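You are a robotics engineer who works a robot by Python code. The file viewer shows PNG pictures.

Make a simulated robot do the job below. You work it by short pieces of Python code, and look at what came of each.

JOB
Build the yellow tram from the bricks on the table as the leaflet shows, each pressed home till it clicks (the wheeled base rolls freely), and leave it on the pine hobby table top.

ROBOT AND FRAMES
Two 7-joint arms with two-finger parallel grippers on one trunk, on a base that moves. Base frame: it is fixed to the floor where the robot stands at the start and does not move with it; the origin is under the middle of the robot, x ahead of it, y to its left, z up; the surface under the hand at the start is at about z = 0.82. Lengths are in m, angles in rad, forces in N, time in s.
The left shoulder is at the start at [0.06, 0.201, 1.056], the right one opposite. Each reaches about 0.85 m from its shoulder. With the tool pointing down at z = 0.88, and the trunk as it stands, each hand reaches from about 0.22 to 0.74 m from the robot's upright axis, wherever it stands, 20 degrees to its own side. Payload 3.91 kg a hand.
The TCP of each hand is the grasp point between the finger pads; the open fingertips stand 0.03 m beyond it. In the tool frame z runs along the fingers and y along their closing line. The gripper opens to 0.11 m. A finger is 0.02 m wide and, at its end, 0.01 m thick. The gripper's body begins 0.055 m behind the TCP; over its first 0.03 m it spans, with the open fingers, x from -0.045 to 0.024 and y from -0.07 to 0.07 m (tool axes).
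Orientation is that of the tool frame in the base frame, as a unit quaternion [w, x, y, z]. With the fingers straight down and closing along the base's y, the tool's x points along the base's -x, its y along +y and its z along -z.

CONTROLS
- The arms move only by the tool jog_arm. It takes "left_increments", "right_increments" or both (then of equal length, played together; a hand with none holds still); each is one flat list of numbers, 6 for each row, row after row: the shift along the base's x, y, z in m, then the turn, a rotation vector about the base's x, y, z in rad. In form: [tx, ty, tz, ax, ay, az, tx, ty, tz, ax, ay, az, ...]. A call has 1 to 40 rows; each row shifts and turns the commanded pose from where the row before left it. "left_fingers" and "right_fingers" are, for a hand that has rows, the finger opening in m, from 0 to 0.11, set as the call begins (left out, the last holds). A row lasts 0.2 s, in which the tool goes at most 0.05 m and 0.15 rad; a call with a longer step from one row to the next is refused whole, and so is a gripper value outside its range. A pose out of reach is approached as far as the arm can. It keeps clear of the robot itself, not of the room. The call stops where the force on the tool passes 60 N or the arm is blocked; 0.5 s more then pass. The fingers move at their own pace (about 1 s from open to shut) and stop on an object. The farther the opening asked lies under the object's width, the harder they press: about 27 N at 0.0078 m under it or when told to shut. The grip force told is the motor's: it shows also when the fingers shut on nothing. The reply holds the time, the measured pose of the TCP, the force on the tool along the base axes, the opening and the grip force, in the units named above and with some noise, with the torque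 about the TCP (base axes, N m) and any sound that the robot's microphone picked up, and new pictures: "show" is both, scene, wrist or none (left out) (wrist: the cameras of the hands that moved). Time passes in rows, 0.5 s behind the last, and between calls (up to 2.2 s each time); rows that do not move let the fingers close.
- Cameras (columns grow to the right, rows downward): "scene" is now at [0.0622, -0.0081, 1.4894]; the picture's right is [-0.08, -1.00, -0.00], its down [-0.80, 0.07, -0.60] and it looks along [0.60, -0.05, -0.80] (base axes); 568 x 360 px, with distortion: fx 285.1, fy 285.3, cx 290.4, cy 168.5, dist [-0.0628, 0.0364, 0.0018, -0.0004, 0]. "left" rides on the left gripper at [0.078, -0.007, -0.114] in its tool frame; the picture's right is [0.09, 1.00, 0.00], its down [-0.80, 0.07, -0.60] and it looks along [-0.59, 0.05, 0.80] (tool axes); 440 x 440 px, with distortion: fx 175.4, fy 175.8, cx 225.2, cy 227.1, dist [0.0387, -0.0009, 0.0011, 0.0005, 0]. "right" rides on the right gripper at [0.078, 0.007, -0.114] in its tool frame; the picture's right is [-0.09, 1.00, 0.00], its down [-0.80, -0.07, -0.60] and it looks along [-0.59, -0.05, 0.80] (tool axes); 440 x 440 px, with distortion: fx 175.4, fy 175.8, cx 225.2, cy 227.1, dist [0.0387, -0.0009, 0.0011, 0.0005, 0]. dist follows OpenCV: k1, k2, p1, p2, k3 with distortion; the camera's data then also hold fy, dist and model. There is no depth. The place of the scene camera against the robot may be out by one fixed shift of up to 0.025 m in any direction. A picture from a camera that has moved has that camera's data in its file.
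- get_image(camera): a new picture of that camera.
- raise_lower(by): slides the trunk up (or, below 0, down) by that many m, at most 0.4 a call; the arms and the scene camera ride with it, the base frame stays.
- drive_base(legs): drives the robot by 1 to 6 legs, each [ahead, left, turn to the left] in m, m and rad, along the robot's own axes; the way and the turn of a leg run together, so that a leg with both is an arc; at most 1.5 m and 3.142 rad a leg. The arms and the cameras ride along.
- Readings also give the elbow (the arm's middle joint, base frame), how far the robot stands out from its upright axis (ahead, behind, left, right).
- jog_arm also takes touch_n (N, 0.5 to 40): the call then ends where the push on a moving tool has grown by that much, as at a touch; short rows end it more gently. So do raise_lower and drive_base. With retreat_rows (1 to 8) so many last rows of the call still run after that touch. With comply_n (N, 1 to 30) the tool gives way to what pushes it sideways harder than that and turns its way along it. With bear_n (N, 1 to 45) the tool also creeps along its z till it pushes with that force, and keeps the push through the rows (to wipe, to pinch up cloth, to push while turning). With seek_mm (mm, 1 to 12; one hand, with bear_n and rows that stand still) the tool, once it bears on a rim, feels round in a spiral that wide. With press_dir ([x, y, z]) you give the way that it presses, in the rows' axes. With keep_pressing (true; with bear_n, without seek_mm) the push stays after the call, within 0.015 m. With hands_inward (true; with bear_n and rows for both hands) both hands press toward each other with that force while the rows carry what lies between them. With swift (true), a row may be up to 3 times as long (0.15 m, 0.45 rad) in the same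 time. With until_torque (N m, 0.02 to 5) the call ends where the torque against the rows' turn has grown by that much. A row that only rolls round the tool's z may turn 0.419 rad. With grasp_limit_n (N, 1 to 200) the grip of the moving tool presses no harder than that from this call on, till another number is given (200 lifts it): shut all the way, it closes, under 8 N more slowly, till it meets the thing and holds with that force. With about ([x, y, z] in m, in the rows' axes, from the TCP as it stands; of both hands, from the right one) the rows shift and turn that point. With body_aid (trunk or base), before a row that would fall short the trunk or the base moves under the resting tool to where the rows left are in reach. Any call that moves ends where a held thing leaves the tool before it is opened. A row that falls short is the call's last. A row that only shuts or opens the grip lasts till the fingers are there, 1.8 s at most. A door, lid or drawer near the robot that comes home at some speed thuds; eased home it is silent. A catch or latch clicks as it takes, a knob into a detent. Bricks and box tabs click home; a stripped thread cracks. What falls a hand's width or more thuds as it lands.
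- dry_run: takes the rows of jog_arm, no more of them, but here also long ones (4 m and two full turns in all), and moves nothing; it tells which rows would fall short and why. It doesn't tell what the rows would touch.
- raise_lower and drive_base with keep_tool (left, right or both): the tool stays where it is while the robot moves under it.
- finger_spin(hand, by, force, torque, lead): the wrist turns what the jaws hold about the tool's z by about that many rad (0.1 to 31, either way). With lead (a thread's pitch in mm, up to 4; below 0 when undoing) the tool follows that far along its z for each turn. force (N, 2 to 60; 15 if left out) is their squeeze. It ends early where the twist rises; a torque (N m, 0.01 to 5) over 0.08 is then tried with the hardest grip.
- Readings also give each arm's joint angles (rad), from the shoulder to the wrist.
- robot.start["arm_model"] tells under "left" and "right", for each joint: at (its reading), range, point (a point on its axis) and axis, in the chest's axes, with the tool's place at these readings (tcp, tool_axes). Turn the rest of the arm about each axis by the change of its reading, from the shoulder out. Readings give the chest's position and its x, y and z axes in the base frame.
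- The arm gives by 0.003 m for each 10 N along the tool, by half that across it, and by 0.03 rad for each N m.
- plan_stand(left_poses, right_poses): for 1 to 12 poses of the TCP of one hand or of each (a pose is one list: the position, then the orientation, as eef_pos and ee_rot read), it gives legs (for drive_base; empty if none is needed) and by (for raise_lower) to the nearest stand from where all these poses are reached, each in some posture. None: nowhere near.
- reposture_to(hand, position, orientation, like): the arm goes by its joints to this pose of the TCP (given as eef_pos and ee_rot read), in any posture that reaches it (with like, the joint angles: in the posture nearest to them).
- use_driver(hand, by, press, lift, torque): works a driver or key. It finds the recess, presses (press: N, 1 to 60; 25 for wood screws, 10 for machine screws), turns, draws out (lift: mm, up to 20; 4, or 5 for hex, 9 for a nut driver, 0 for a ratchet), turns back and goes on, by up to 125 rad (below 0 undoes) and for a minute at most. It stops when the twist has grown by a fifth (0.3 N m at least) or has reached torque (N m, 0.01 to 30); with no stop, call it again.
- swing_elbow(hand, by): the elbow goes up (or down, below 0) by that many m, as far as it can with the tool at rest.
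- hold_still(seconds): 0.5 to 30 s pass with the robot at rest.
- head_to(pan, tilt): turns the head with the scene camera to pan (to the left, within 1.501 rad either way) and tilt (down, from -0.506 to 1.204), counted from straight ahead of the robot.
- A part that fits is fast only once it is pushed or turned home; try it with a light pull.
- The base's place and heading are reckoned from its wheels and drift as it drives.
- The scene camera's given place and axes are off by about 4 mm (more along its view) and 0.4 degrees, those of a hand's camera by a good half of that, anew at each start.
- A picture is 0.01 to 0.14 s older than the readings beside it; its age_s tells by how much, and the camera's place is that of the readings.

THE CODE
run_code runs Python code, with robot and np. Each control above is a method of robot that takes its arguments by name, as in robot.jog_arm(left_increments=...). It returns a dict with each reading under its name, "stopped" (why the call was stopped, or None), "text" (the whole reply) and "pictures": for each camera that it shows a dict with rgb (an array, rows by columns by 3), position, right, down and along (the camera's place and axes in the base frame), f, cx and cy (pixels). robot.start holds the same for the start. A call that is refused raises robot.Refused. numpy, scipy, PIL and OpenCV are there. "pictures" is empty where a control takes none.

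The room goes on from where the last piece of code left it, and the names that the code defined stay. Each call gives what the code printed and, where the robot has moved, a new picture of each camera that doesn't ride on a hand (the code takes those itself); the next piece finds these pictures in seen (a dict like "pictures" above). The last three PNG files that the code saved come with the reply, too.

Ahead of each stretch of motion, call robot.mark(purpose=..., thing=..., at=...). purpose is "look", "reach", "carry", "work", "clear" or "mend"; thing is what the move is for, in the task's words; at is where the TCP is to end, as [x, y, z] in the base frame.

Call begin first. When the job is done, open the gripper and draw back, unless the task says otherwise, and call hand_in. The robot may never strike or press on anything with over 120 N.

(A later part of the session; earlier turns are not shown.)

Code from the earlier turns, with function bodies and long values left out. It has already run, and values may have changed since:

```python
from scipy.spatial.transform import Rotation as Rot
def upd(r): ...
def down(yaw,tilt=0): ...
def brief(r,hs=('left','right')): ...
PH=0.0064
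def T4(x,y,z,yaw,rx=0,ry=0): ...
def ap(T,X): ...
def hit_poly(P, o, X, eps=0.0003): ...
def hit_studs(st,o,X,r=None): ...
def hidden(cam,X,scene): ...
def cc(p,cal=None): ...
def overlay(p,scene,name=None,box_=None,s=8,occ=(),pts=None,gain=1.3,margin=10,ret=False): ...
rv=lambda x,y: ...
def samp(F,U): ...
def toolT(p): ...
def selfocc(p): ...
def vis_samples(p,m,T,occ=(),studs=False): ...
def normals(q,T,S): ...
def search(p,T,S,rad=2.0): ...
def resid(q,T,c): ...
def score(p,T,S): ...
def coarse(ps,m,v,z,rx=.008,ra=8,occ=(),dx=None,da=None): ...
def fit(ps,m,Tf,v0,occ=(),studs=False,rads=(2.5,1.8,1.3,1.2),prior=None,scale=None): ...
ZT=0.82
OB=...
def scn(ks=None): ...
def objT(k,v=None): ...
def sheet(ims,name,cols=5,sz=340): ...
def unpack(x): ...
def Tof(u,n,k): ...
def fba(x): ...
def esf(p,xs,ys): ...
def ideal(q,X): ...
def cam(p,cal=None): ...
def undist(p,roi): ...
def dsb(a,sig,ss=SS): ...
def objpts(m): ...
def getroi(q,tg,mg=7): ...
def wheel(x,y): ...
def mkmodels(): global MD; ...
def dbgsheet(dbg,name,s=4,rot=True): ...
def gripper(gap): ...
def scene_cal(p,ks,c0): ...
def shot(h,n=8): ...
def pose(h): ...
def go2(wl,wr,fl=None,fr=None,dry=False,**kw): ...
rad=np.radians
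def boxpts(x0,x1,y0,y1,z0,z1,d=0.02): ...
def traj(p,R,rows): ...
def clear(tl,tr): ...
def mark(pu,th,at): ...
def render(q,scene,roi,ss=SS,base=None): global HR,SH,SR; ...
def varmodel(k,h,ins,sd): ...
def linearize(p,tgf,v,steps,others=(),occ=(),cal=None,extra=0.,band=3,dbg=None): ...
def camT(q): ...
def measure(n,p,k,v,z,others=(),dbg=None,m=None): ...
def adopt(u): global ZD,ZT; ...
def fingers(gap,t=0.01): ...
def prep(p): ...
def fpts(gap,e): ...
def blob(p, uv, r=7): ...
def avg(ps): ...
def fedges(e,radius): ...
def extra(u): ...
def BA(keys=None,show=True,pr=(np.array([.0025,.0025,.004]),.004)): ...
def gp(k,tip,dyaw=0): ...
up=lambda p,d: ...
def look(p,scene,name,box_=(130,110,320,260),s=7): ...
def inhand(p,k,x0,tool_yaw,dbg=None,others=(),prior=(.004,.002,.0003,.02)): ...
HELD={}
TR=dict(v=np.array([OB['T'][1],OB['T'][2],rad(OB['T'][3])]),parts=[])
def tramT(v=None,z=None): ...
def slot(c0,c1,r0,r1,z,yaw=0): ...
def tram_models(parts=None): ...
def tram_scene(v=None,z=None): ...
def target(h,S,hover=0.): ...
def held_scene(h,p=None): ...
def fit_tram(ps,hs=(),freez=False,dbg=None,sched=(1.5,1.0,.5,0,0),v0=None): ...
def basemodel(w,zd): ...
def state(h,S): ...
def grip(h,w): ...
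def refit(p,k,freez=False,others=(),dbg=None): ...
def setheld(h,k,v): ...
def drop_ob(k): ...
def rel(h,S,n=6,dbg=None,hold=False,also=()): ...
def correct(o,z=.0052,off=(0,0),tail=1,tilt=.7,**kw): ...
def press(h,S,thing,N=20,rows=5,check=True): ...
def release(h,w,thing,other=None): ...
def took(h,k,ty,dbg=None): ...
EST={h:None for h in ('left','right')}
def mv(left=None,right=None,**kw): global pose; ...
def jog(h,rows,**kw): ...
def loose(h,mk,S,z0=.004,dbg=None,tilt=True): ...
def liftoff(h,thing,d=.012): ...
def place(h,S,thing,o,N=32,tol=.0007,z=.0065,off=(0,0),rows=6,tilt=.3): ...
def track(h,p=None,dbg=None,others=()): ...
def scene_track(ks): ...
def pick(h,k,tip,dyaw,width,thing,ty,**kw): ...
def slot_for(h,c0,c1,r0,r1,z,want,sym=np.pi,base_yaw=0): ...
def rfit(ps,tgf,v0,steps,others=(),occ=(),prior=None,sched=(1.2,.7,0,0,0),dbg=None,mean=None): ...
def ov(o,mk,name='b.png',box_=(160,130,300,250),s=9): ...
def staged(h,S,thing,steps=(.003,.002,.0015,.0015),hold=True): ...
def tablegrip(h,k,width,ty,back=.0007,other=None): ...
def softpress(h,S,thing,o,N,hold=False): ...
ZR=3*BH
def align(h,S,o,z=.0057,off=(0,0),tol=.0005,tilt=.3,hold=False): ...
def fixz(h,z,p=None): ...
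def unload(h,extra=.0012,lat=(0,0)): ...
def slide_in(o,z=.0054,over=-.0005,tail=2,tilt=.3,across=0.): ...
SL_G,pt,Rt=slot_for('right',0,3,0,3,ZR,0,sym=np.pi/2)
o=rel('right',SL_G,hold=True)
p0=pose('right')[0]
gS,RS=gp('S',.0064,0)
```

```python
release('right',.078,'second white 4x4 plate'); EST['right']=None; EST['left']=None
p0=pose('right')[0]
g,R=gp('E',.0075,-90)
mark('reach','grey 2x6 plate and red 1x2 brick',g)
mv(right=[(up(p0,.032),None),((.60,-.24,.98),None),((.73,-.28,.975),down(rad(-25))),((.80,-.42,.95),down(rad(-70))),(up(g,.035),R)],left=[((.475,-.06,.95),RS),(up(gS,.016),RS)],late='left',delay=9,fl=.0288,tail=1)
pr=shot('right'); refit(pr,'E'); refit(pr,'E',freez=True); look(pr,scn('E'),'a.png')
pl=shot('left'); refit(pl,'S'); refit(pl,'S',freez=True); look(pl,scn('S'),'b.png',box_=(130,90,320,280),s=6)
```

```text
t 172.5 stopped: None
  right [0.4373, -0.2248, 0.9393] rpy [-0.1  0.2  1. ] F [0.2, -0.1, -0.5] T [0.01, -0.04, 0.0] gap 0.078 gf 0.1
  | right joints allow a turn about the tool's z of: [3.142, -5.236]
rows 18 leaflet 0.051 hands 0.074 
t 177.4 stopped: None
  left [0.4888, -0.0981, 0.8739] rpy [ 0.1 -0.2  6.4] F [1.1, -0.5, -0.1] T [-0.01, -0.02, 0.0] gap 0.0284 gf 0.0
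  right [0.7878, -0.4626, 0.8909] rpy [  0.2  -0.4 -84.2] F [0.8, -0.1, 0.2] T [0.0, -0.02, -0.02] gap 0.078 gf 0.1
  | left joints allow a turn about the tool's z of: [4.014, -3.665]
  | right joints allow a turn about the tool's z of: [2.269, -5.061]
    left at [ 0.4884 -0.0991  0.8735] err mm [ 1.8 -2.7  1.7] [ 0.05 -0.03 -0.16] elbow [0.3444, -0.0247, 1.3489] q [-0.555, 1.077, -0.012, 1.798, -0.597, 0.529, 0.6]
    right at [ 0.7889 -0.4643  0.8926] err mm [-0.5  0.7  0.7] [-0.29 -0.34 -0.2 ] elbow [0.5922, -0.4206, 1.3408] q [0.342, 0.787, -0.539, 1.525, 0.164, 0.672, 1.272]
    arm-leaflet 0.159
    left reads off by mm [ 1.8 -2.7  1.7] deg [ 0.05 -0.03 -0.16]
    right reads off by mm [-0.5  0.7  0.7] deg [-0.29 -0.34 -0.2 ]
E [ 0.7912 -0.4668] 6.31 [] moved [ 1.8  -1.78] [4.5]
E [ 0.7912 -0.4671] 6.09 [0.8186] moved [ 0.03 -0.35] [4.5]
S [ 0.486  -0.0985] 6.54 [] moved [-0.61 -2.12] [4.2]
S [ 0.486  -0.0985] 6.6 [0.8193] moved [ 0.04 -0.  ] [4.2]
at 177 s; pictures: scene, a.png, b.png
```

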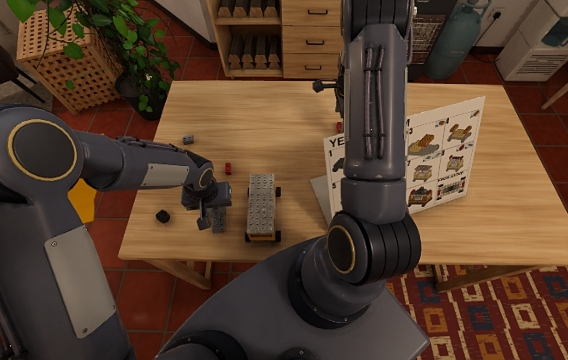

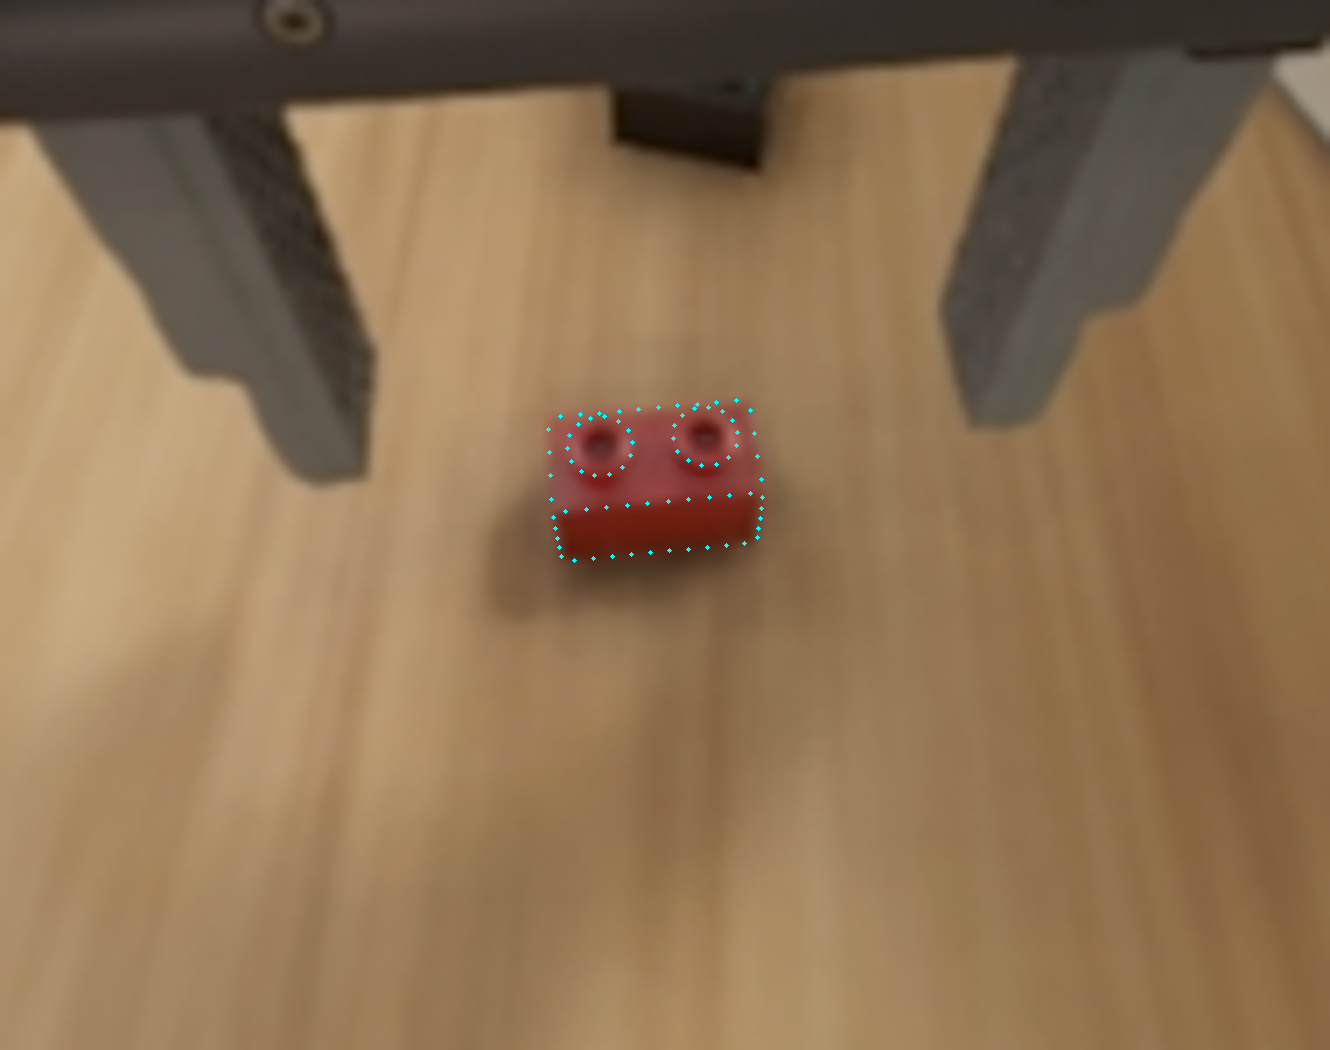

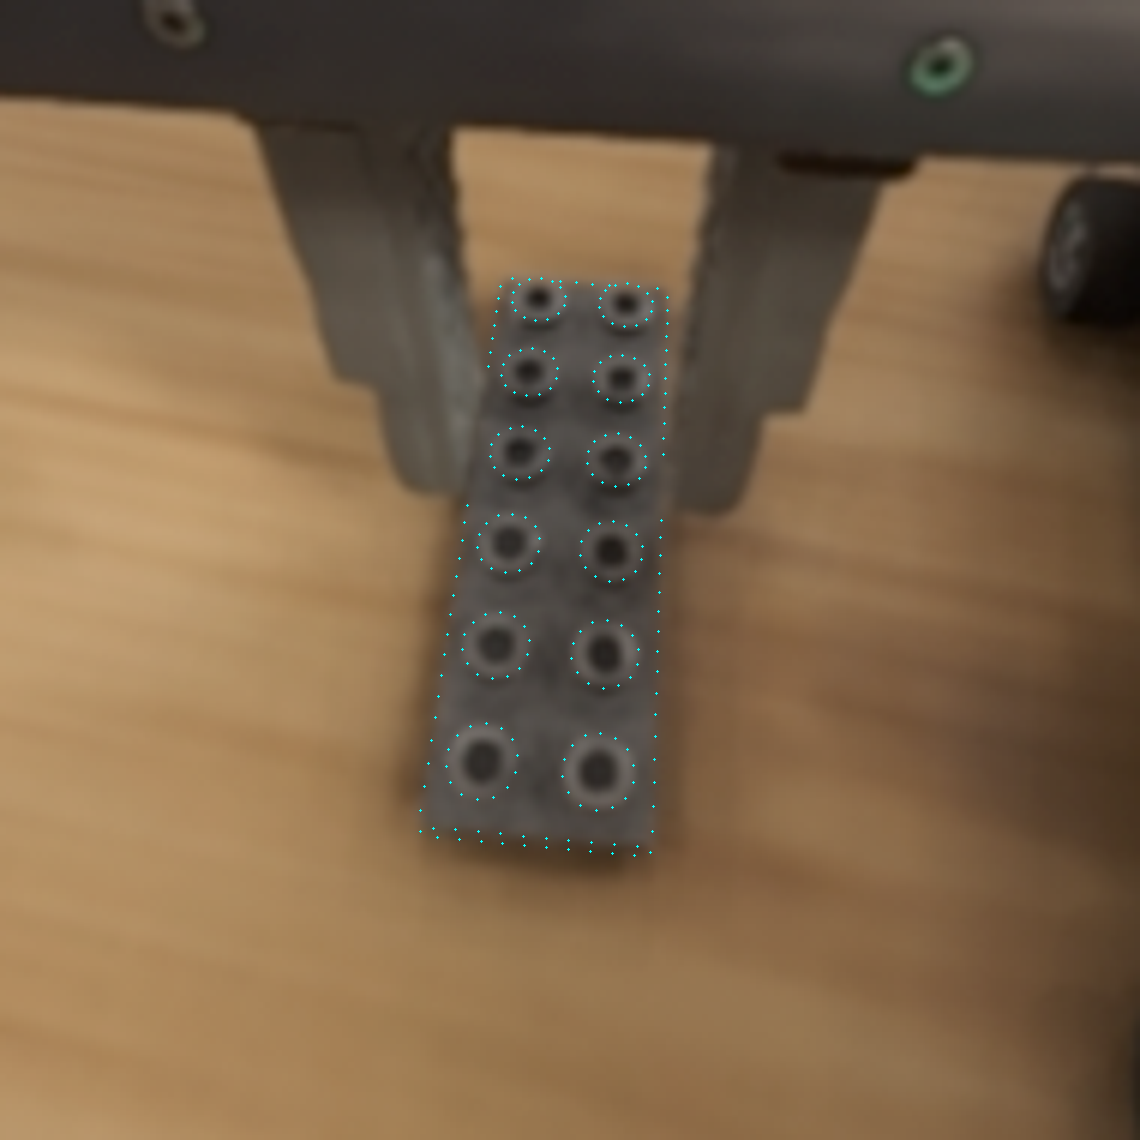

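```python
def intool(p,k): 
    E=np.linalg.inv(toolT(p))@T4(OB[k][1],OB[k][2],ZT,rad(OB[k][3])); return E[:3,3]
print(np.round(intool(pl,'S')*1e3,2))
Tl=toolT(pl); d=np.array([OB['S'][1],OB['S'][2],ZT+.0313+.0064+.0045+.0022])-Tl[:3,3]; print(d)
g,R=gp('E',.0085,-90)
EST['left']=(Tl[:3,3].copy(),Rot.from_matrix(Tl[:3,:3]))
mv(right=[(g,R)],left=[(Tl[:3,3]+d,down(rad(OB['S'][3])))],fr=.05,vmax=.02,tail=1)
pl=shot('left'); refit(pl,'S'); print(np.round(intool(pl,'S')*1e3,2)); look(pl,scn('S'),'b.png',box_=(130,90,320,280),s=6)
pr=shot('right'); refit(pr,'E'); print(np.round(intool(pr,'E')*1e3,2))
```

```text
[ 2.35  0.83 54.09]
[-0.00240313  0.00061656 -0.0096901 ]
rows 2 leaflet 0.080 hands 0.283 
t 178.9 stopped: None
  left [0.4857, -0.097, 0.8634] rpy [ 0.1 -0.2  6.4] F [0.7, 0.1, 0.3] T [0.02, 0.01, 0.01] gap 0.0284 gf 0.1
  right [0.7903, -0.4674, 0.8575] rpy [ -0.3  -0.2 -83.7] F [-0.9, 0.0, 0.2] T [0.02, 0.01, -0.02] gap 0.05 gf 0.1
  | left joints allow a turn about the tool's z of: [4.014, -3.84]
  | right joints allow a turn about the tool's z of: [2.269, -5.061]
    left at [ 0.4884 -0.0991  0.8735] err mm [ 2.4 -0.6  9.7] [ 0.05 -0.03 -0.13] elbow [0.3492, -0.027, 1.3458] q [-0.557, 1.1, -0.026, 1.799, -0.606, 0.499, 0.607]
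    right at [ 0.7892 -0.4647  0.8922] err mm [-2.   2.1 34.3] [-0.12 -0.14 -0.54] elbow [0.61, -0.4252, 1.3145] q [0.396, 0.864, -0.508, 1.489, 0.185, 0.628, 1.241]
    arm-leaflet 0.147
    left reads off by mm [-0.2  0.2 -0.9] deg [ 0.04 -0.03 -0.17]
    right reads off by mm [-2.3 -1.  -0.2] deg [-0.17  0.1  -0.16]
S [ 0.4857 -0.0983] 6.53 [] moved [-0.24  0.24] [4.7]
[ 0.07  0.   43.49]
E [ 0.7888 -0.4651] 4.4 [] moved [-2.36  1.62] [4.0]
[ 2.7   0.28 38.27]
at 179 s; pictures: scene, b.png
```

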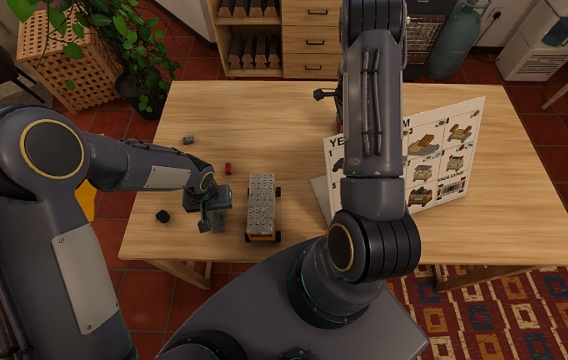

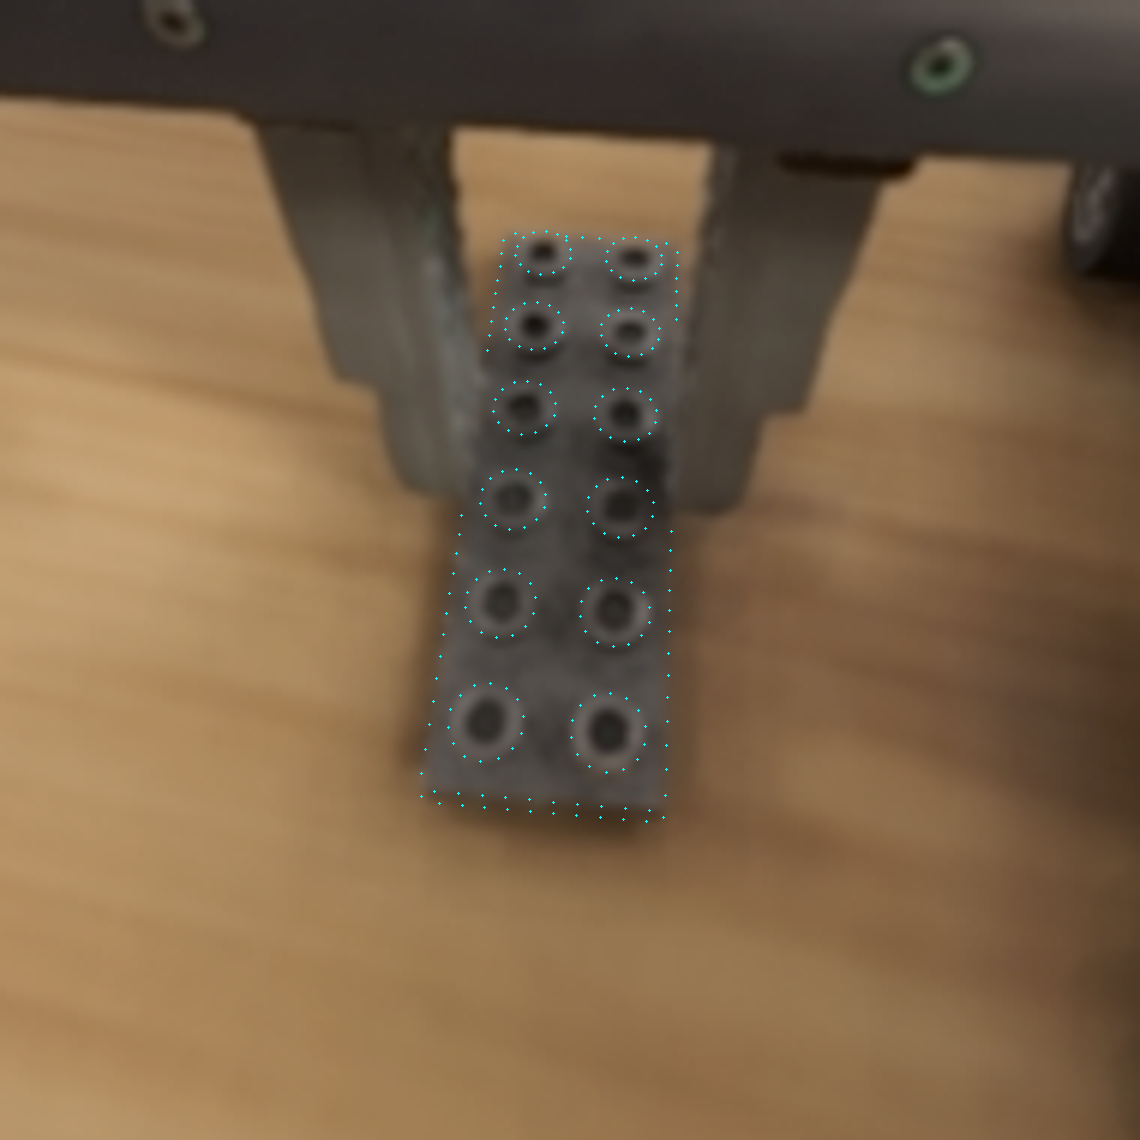

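```python
look(pr,scn('E'),'a.png')
r=jog('left',[[0,0,-.002,0,0,0]]*4,touch_n=2.0)
pl=shot('left'); v_=refit(pl,'S',freez=True); print(np.round(intool(pl,'S')*1e3,2)); look(pl,scn('S'),'b.png',box_=(130,90,320,280),s=6)
```

```text
t 180.4 stopped: stopped in row 4 (left hand): the force on the tool changed by as much as was asked; the commanded pose now lies on the row's line, as far along as the tool got
  left [0.4853, -0.097, 0.8563] rpy [ 0.1 -0.2  6.4] F [0.7, 0.2, 0.3] T [0.01, 0.04, -0.01] gap 0.0284 gf 0.1
  | left joints allow a turn about the tool's z of: [4.014, -3.84]
  | stopped in row 4 (left hand): the force on the tool changed by as much as was asked; the commanded pose now lies on the row's line, as far along as the tool got
   shift [-0.96  1.89 -7.64]
S [ 0.4854 -0.0972] 6.64 [0.8179] moved [-0.37  1.04] [4.5]
[-0.69 -1.95 35.84]
at 180 s; pictures: scene, a.png, b.png
```

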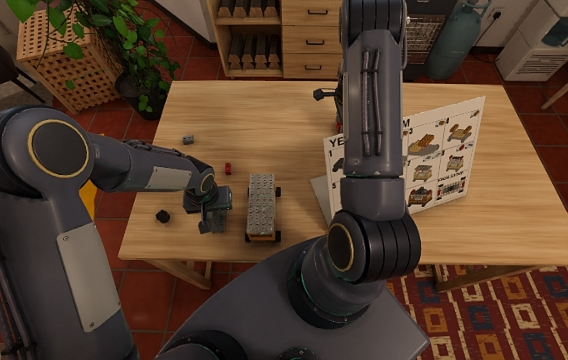

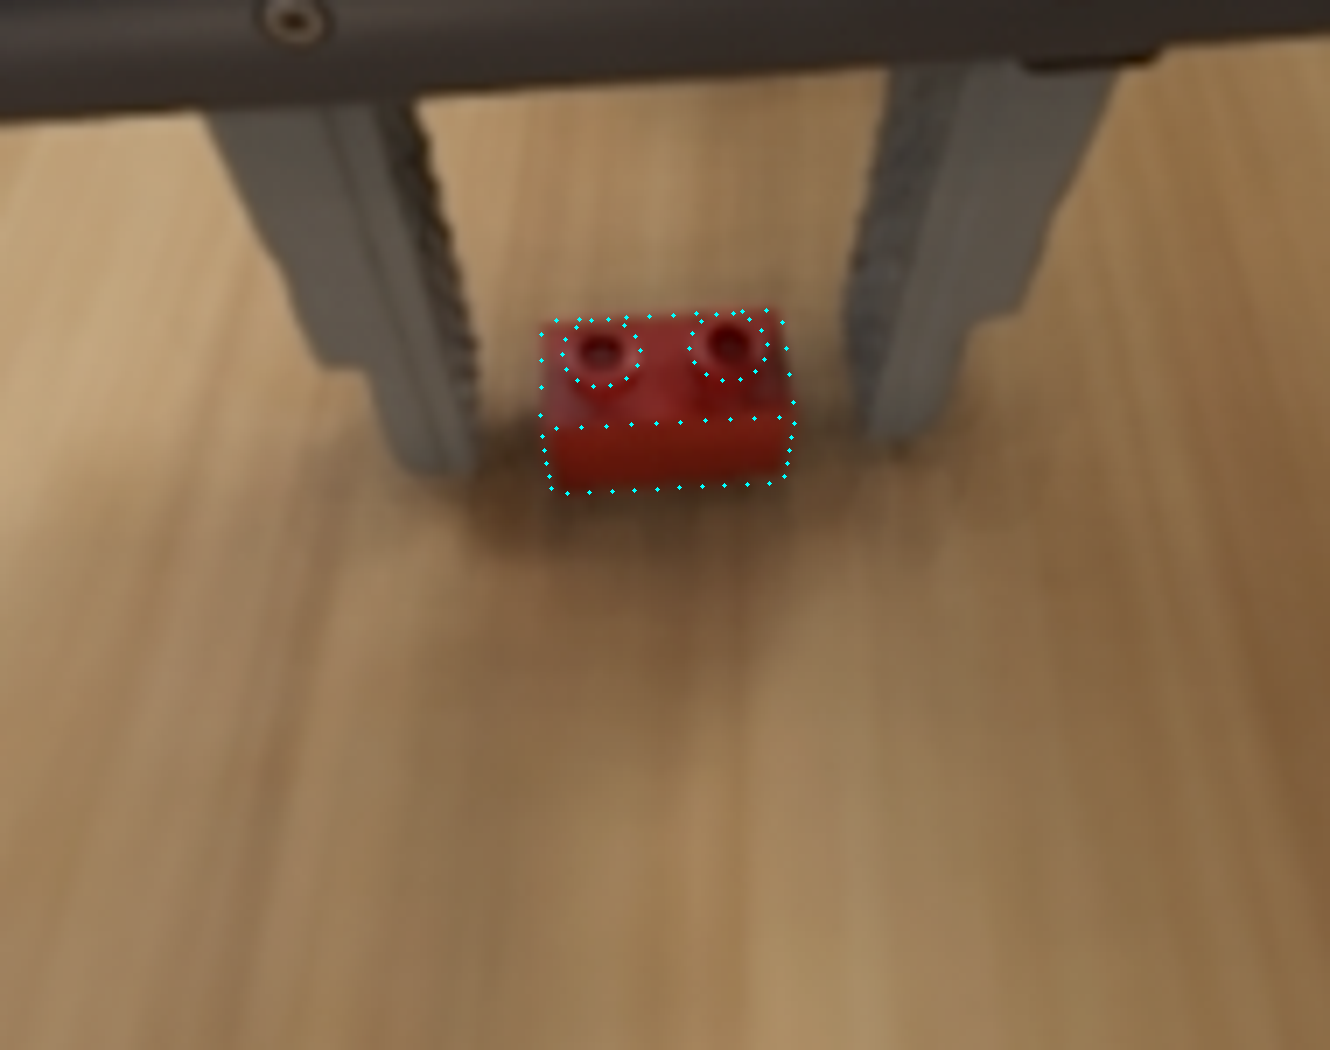

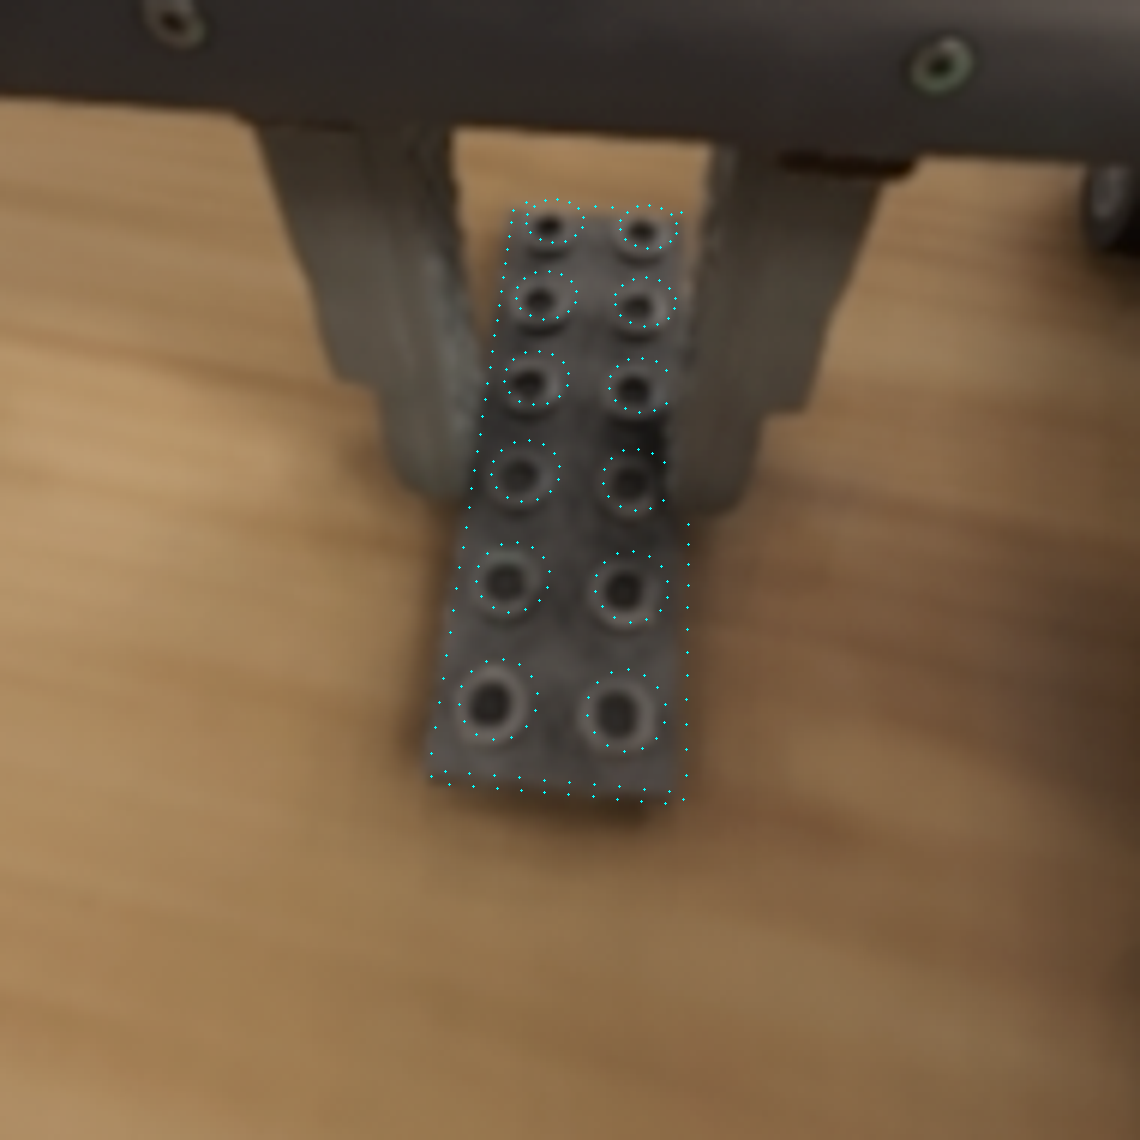

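```python
OB['S'][1:]=[v_[0],v_[1],np.degrees(v_[2])]
sh=pose('right')[1].apply([.0018,0,0])
r=upd(robot.jog_arm(left_increments=[0,-.0005,.0004,0,0,0],right_increments=[float(sh[0]),float(sh[1]),0,0,0,0],left_fingers=.013,right_fingers=.02)); brief(r)
if min(r['left_grip_force'],r['right_grip_force'])<20: r=upd(robot.jog_arm(left_increments=[0.]*12,right_increments=[0.]*12)); brief(r)
EST['left']=EST['right']=None
pl=took('left','S',0); look(pl,held_scene('left',pl),'b.png',box_=(130,90,320,280),s=6)
pr=took('right','E',np.pi/2); look(pr,held_scene('right',pr),'a.png')
```

```text
t 181.2 stopped: None
  left [0.4849, -0.0974, 0.8567] rpy [0.  0.  6.5] F [0.9, -0.5, 1.2] T [-0.04, 0.04, 0.03] gap 0.0247 gf 27.2
  right [0.7877, -0.4644, 0.8568] rpy [ -0.3  -0.2 -83.7] F [0.8, 0.3, -0.4] T [-0.01, 0.0, -0.02] gap 0.0308 gf 27.5
  | left joints allow a turn about the tool's z of: [4.014, -3.84]
  | right joints allow a turn about the tool's z of: [2.269, -5.061]
expected [ 0.  -0.2 37.2]
in hand S [-3.300e-01 -1.000e-02  3.759e+01] -0.05 sd [0.07 0.03 0.15] [4.8]
expected [ 1.3  0.9 38.4]
in hand E [ 0.2  -0.15 38.35] 89.99 sd [0.32 0.06 0.55] [3.1]
at 181 s; pictures: scene, b.png, a.png
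```

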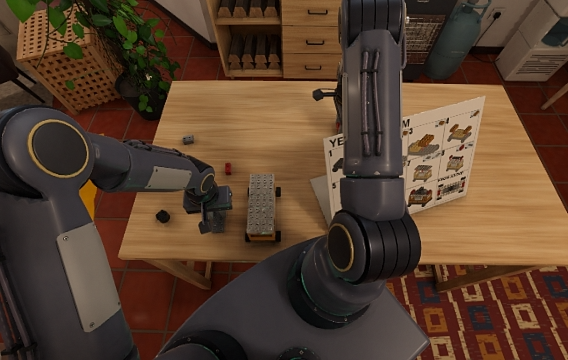

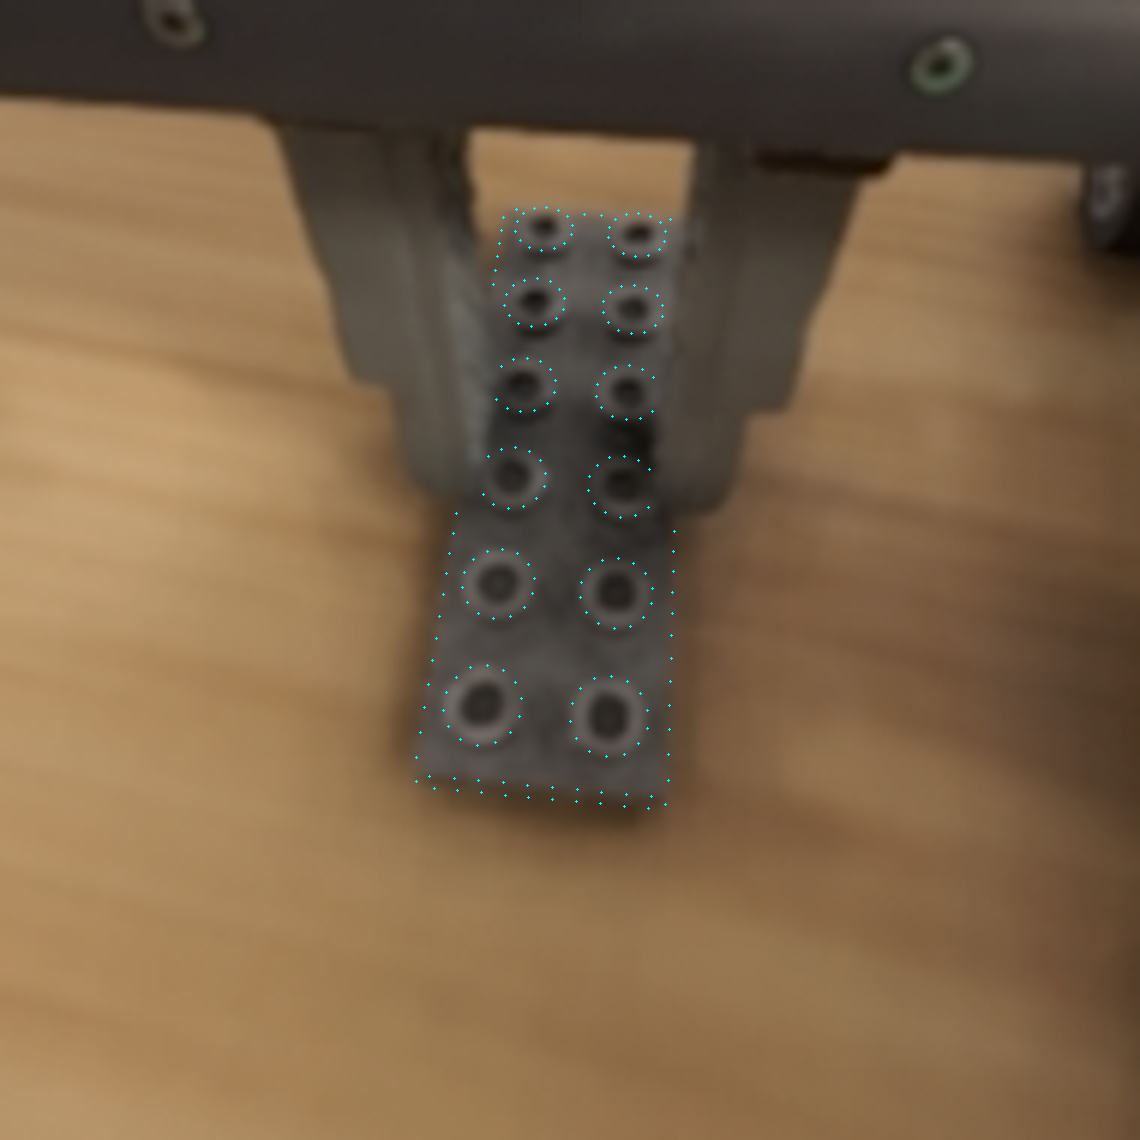

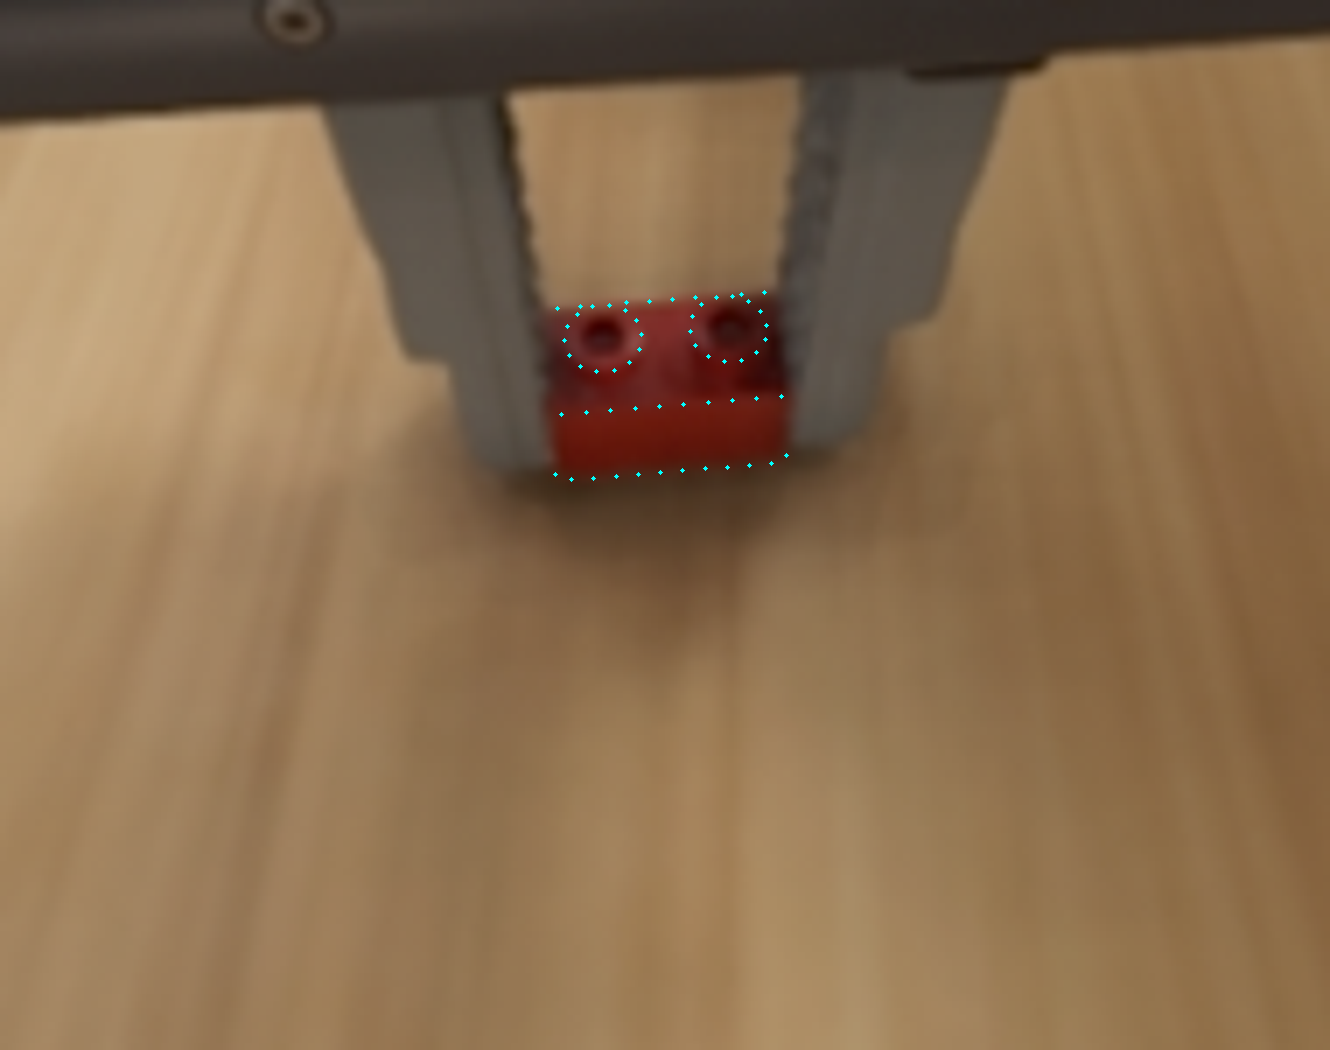

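```python
SL_S,pt,Rt=slot_for('left',2,7,1,2,ZR+PH,0); print(pt)
mark('carry','grey 2x6 plate',pt)
pL=pose('left')[0]; pR=pose('right')[0]
mv(left=[(up(pL,.035),None),((.486,-.125,.955),None),((.486,-.18,.977),Rt),(pt+[0,.004,.02],Rt),(pt+[0,0,.012],Rt)],
   right=[(up(pR,.04),None),((.80,-.41,.95),down(rad(-60))),((.745,-.29,.98),down(rad(-20)))],tail=2)
o=rel('left',SL_S); ov(o,'p26',box_=(130,90,330,300),s=6)
```

```text
[ 0.48641625 -0.22635427  0.95308588]
rows 11 leaflet 0.069 hands 0.110 
t 184.0 stopped: None
  left [0.4865, -0.2271, 0.9663] rpy [-0.  -0.1  1. ] F [-0.4, 0.3, 0.2] T [-0.06, 0.0, 0.02] gap 0.0247 gf 27.6
  right [0.7462, -0.2884, 0.9775] rpy [ -0.    0.1 -20. ] F [-0.1, 0.0, -0.1] T [-0.04, 0.0, 0.0] gap 0.0308 gf 27.2
  | left joints allow a turn about the tool's z of: [4.189, -3.316]
  | right joints allow a turn about the tool's z of: [2.967, -4.363]
    left at [ 0.4858 -0.227   0.9645] err mm [-0.6 -0.7 -0.5] [-0.21 -0.2   0.14] elbow [0.3117, -0.0879, 1.3955] q [-0.822, 0.969, 0.129, 1.742, -0.468, 0.771, 0.703]
    right at [ 0.7457 -0.2894  0.9788] err mm [ 0.7  0.6 -1.2] [0.15 0.13 0.01] elbow [0.5365, -0.387, 1.3973] q [0.007, 0.639, -0.36, 1.62, -0.166, 0.819, 0.784]
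    arm-leaflet 0.211
    left reads off by mm [-0.6 -0.7 -0.5] deg [-0.21 -0.2   0.14]
    right reads off by mm [ 0.7  0.6 -1.2] deg [0.15 0.13 0.01]
tram shift [ 1.68  0.54 -0.63] [-0.06 -0.22 -0.07] [7.6] last [ 0.02 -0.02  0.18 -0.4   0.37 -1.89]
in hand S [-0.2   0.08 37.41] -0.08 sd [0.07 0.03 0.13] [5.0]
>>> part off its slot (along, across, up) mm [-2.27 -1.27 12.26] deg [ 0.01 -0.13  0.17]
at 184 s; pictures: scene, b.png
```

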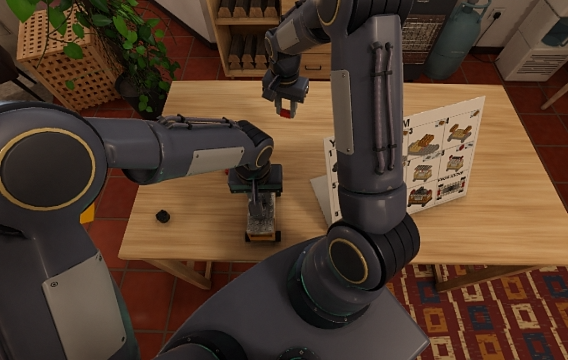

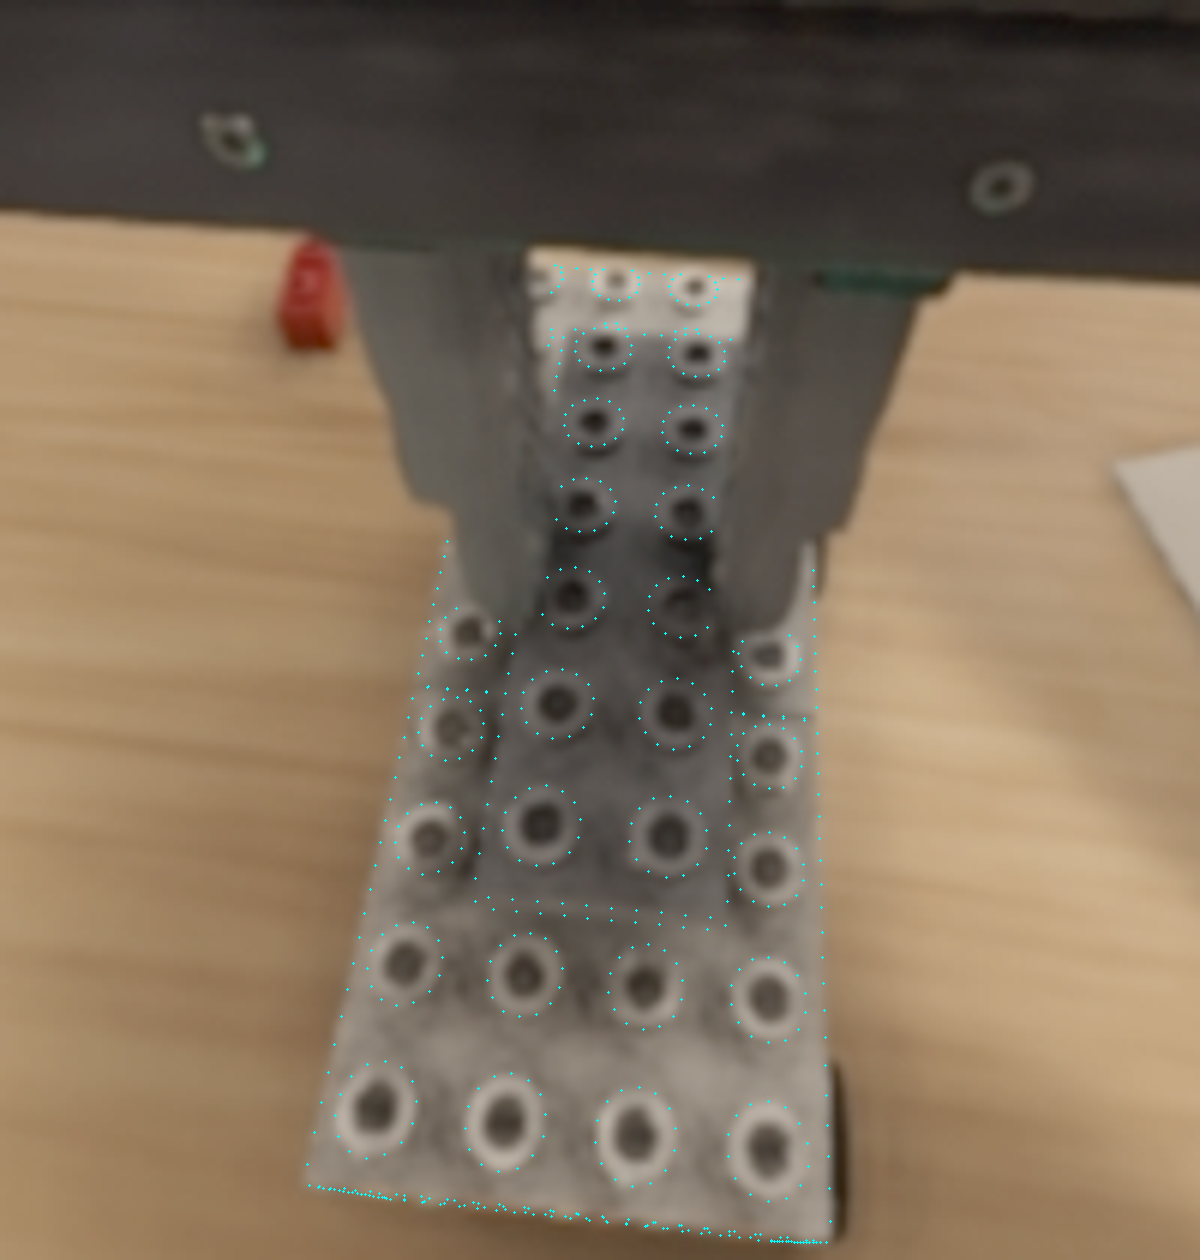

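```python
correct(o,z=.0058,tilt=.3,tail=2); o=rel('left',SL_S)
```

```text
t 185.0 stopped: None
  left [0.4895, -0.2259, 0.9586] rpy [-0.1 -0.2  1.1] F [-0.5, 0.4, 0.2] T [0.0, 0.0, 0.0] gap 0.0247 gf 27.3
  | left joints allow a turn about the tool's z of: [4.189, -3.316]
   shift [ 3.34  0.89 -5.6 ]
tram shift [-0.31 -0.32 -0.02] [-0.01 -0.15 -0.05] [7.8] last [-0.01  0.01  0.03  0.2   0.5  -0.21]
in hand S [-0.22  0.1  37.48] -0.02 sd [0.07 0.03 0.13] [5.1]
>>> part off its slot (along, across, up) mm [1.28 0.26 5.98] deg [ 0.05 -0.07  0.23]
at 185 s; pictures: scene
```

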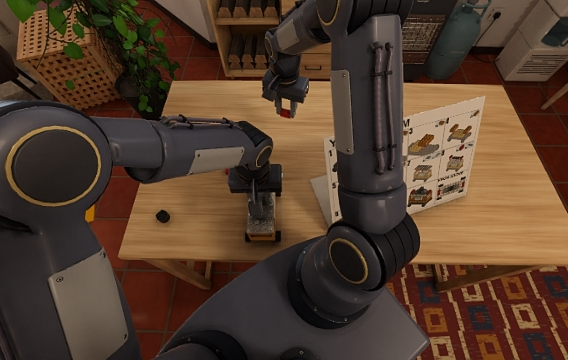

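```python
correct(o,z=.0055,tilt=0,off=(-.0001,0),tail=2); o=rel('left',SL_S)
```

```text
t 185.9 stopped: None
  left [0.4875, -0.2264, 0.9593] rpy [ 0.1 -0.1  0.6] F [-0.8, -1.2, -1.3] T [-0.04, -0.01, 0.0] gap 0.0247 gf 26.8
  | left joints allow a turn about the tool's z of: [4.189, -3.316]
   shift [-1.81 -0.05 -0.53]
tram shift [-0.18  0.56 -0.04] [-0.02 -0.23 -0.01] [7.6] last [-0.01  0.    0.08 -0.05 -0.03 -0.18]
in hand S [-0.19  0.09 37.39] -0.03 sd [0.08 0.03 0.14] [5.1]
>>> part off its slot (along, across, up) mm [-0.5  -0.23  5.56] deg [ 0.05 -0.01 -0.2 ]
at 186 s; pictures: scene
```

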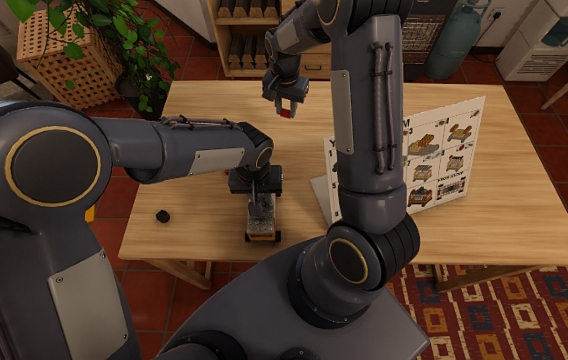

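```python
ok,o=press('left',SL_S,'grey 2x6 plate',N=38,rows=6); print(ok); ov(o,'p26',box_=(130,90,330,300),s=6)
```

```text
t 187.3 stopped: None
  left [0.4911, -0.2254, 0.9572] rpy [-0.  -0.8  0.5] F [-0.1, 3.2, 38.8] T [0.24, 0.03, -0.02] gap 0.0248 gf 27.0
  | left joints allow a turn about the tool's z of: [4.189, -3.316]
   shift [ 2.81 -0.08 -2.1 ]
tram shift [ 3.07  0.83 -0.39] [ 0.   -0.05  0.46] [7.4] last [ 0.01 -0.    0.2  -0.07  1.02 -1.03]
in hand S [-0.65  0.11 37.52] -0.03 sd [0.07 0.03 0.12] [5.3]
>>> part off its slot (along, across, up) mm [ 0.12 -0.71  3.69] deg [ 0.08 -1.2  -0.28]
False
at 187 s; pictures: scene, b.png
```

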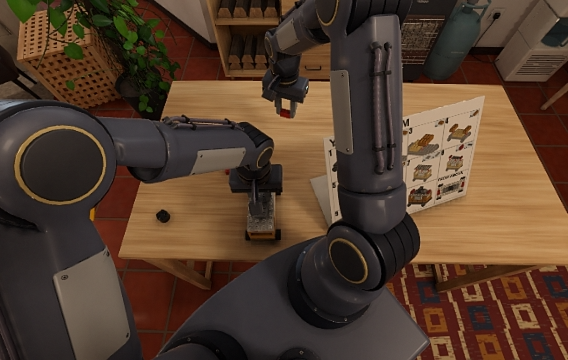

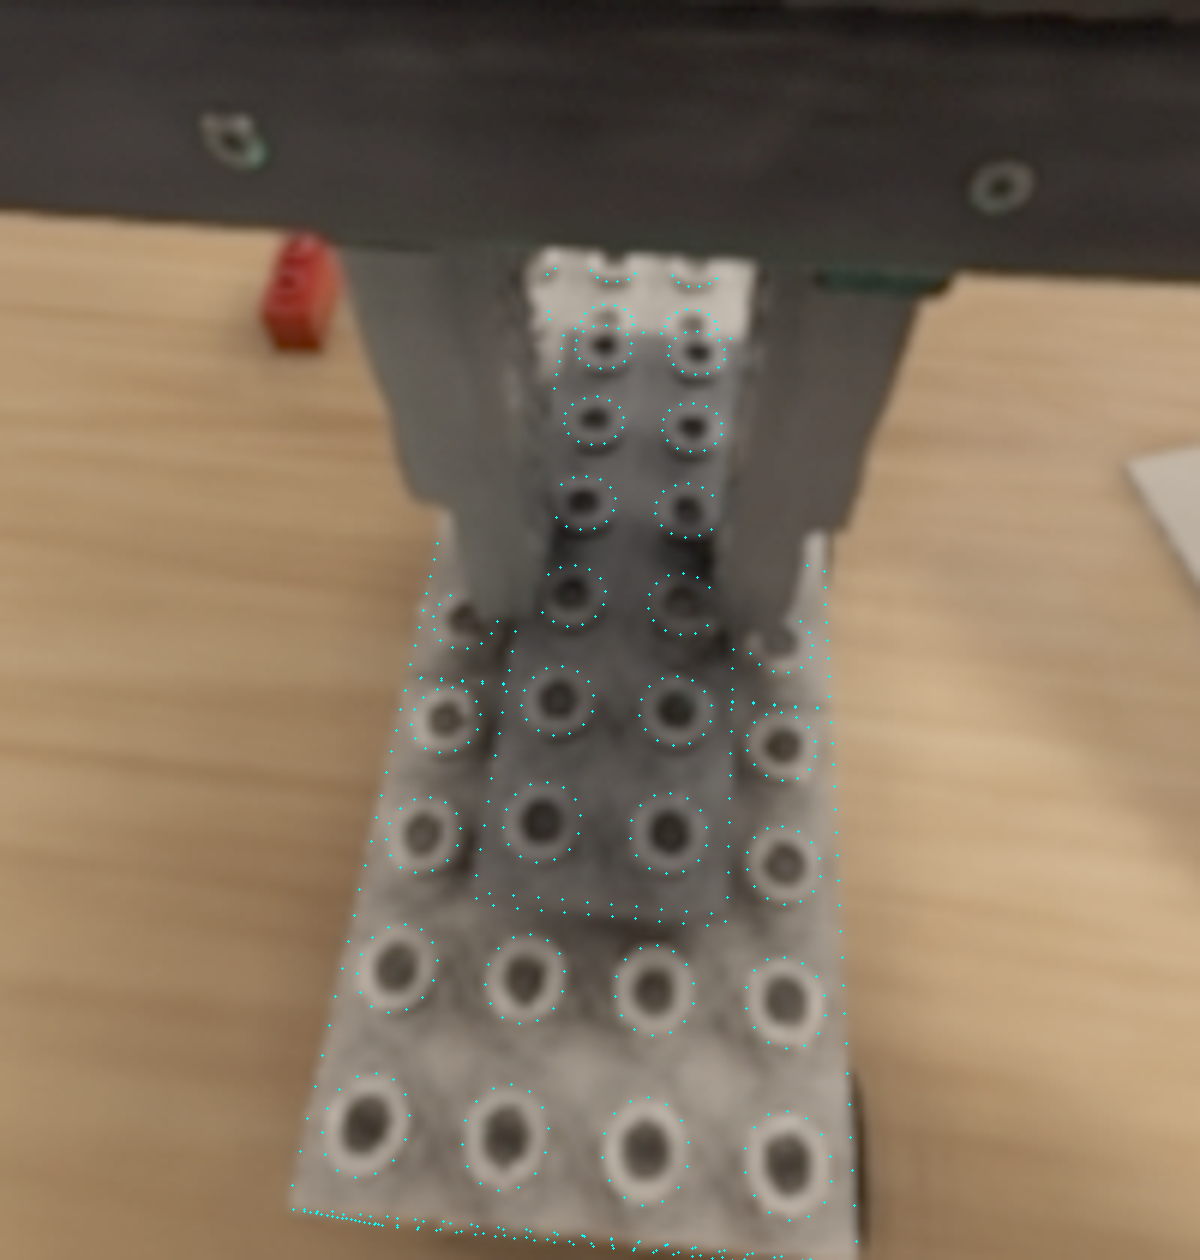

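```python
mark('work','grey 2x6 plate',target('left',SL_S)[0])
r=jog('left',[[0]*6,[0]*6,[0,.0005,0,0,0,rad(.15)],[0,.0005,0,0,0,rad(.1)],[0]*6],bear_n=6)
o=rel('left',SL_S)
```

```text
t 188.5 stopped: None
  left [0.4893, -0.2265, 0.956] rpy [-0.  -0.5  0.6] F [0.8, -0.8, 4.9] T [0.04, -0.12, -0.02] gap 0.0248 gf 26.8
  | left joints allow a turn about the tool's z of: [4.189, -3.316]
   shift [-1.67  0.54 -0.46]
tram shift [-1.37  0.43 -0.34] [-0.02 -0.13 -0.01] [7.3] last [ 0.01 -0.    0.02 -0.14 -0.1  -0.38]
in hand S [-0.53  0.11 37.2 ] -0.01 sd [0.07 0.03 0.13] [5.3]
>>> part off its slot (along, across, up) mm [-0.01 -0.66  3.5 ] deg [-0.01 -0.33 -0.26]
at 189 s; pictures: scene
```

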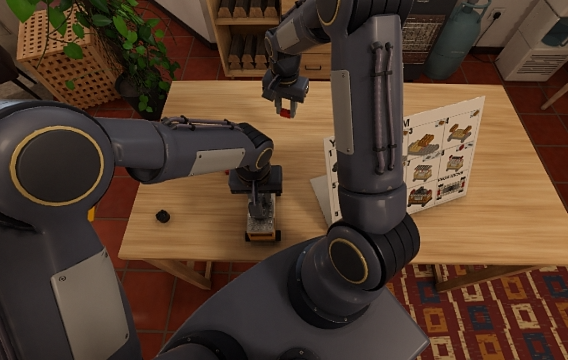

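```python
r=jog('left',[[0,.0003,0,0,0,rad(.05)],[0,.0002,0,0,0,0],[0]*6,[0]*6],bear_n=1.5)
o=rel('left',SL_S)
```

```text
t 189.5 stopped: None
  left [0.4874, -0.225, 0.956] rpy [-0.2  0.   0.8] F [0.2, -2.5, 1.9] T [-0.1, -0.07, -0.04] gap 0.0248 gf 27.0
  | left joints allow a turn about the tool's z of: [4.189, -3.316]
   shift [-0.62  1.24  1.05]
tram shift [-1.12  0.46  1.02] [-0.05 -0.29 -0.07] [7.8] last [-0.01  0.01  0.09  0.18 -0.13 -0.32]
in hand S [-0.53  0.09 37.23] -0.01 sd [0.07 0.03 0.13] [5.4]
>>> part off its slot (along, across, up) mm [0.23 0.12 3.16] deg [-0.02  0.12  0.22]
at 190 s; pictures: scene
```

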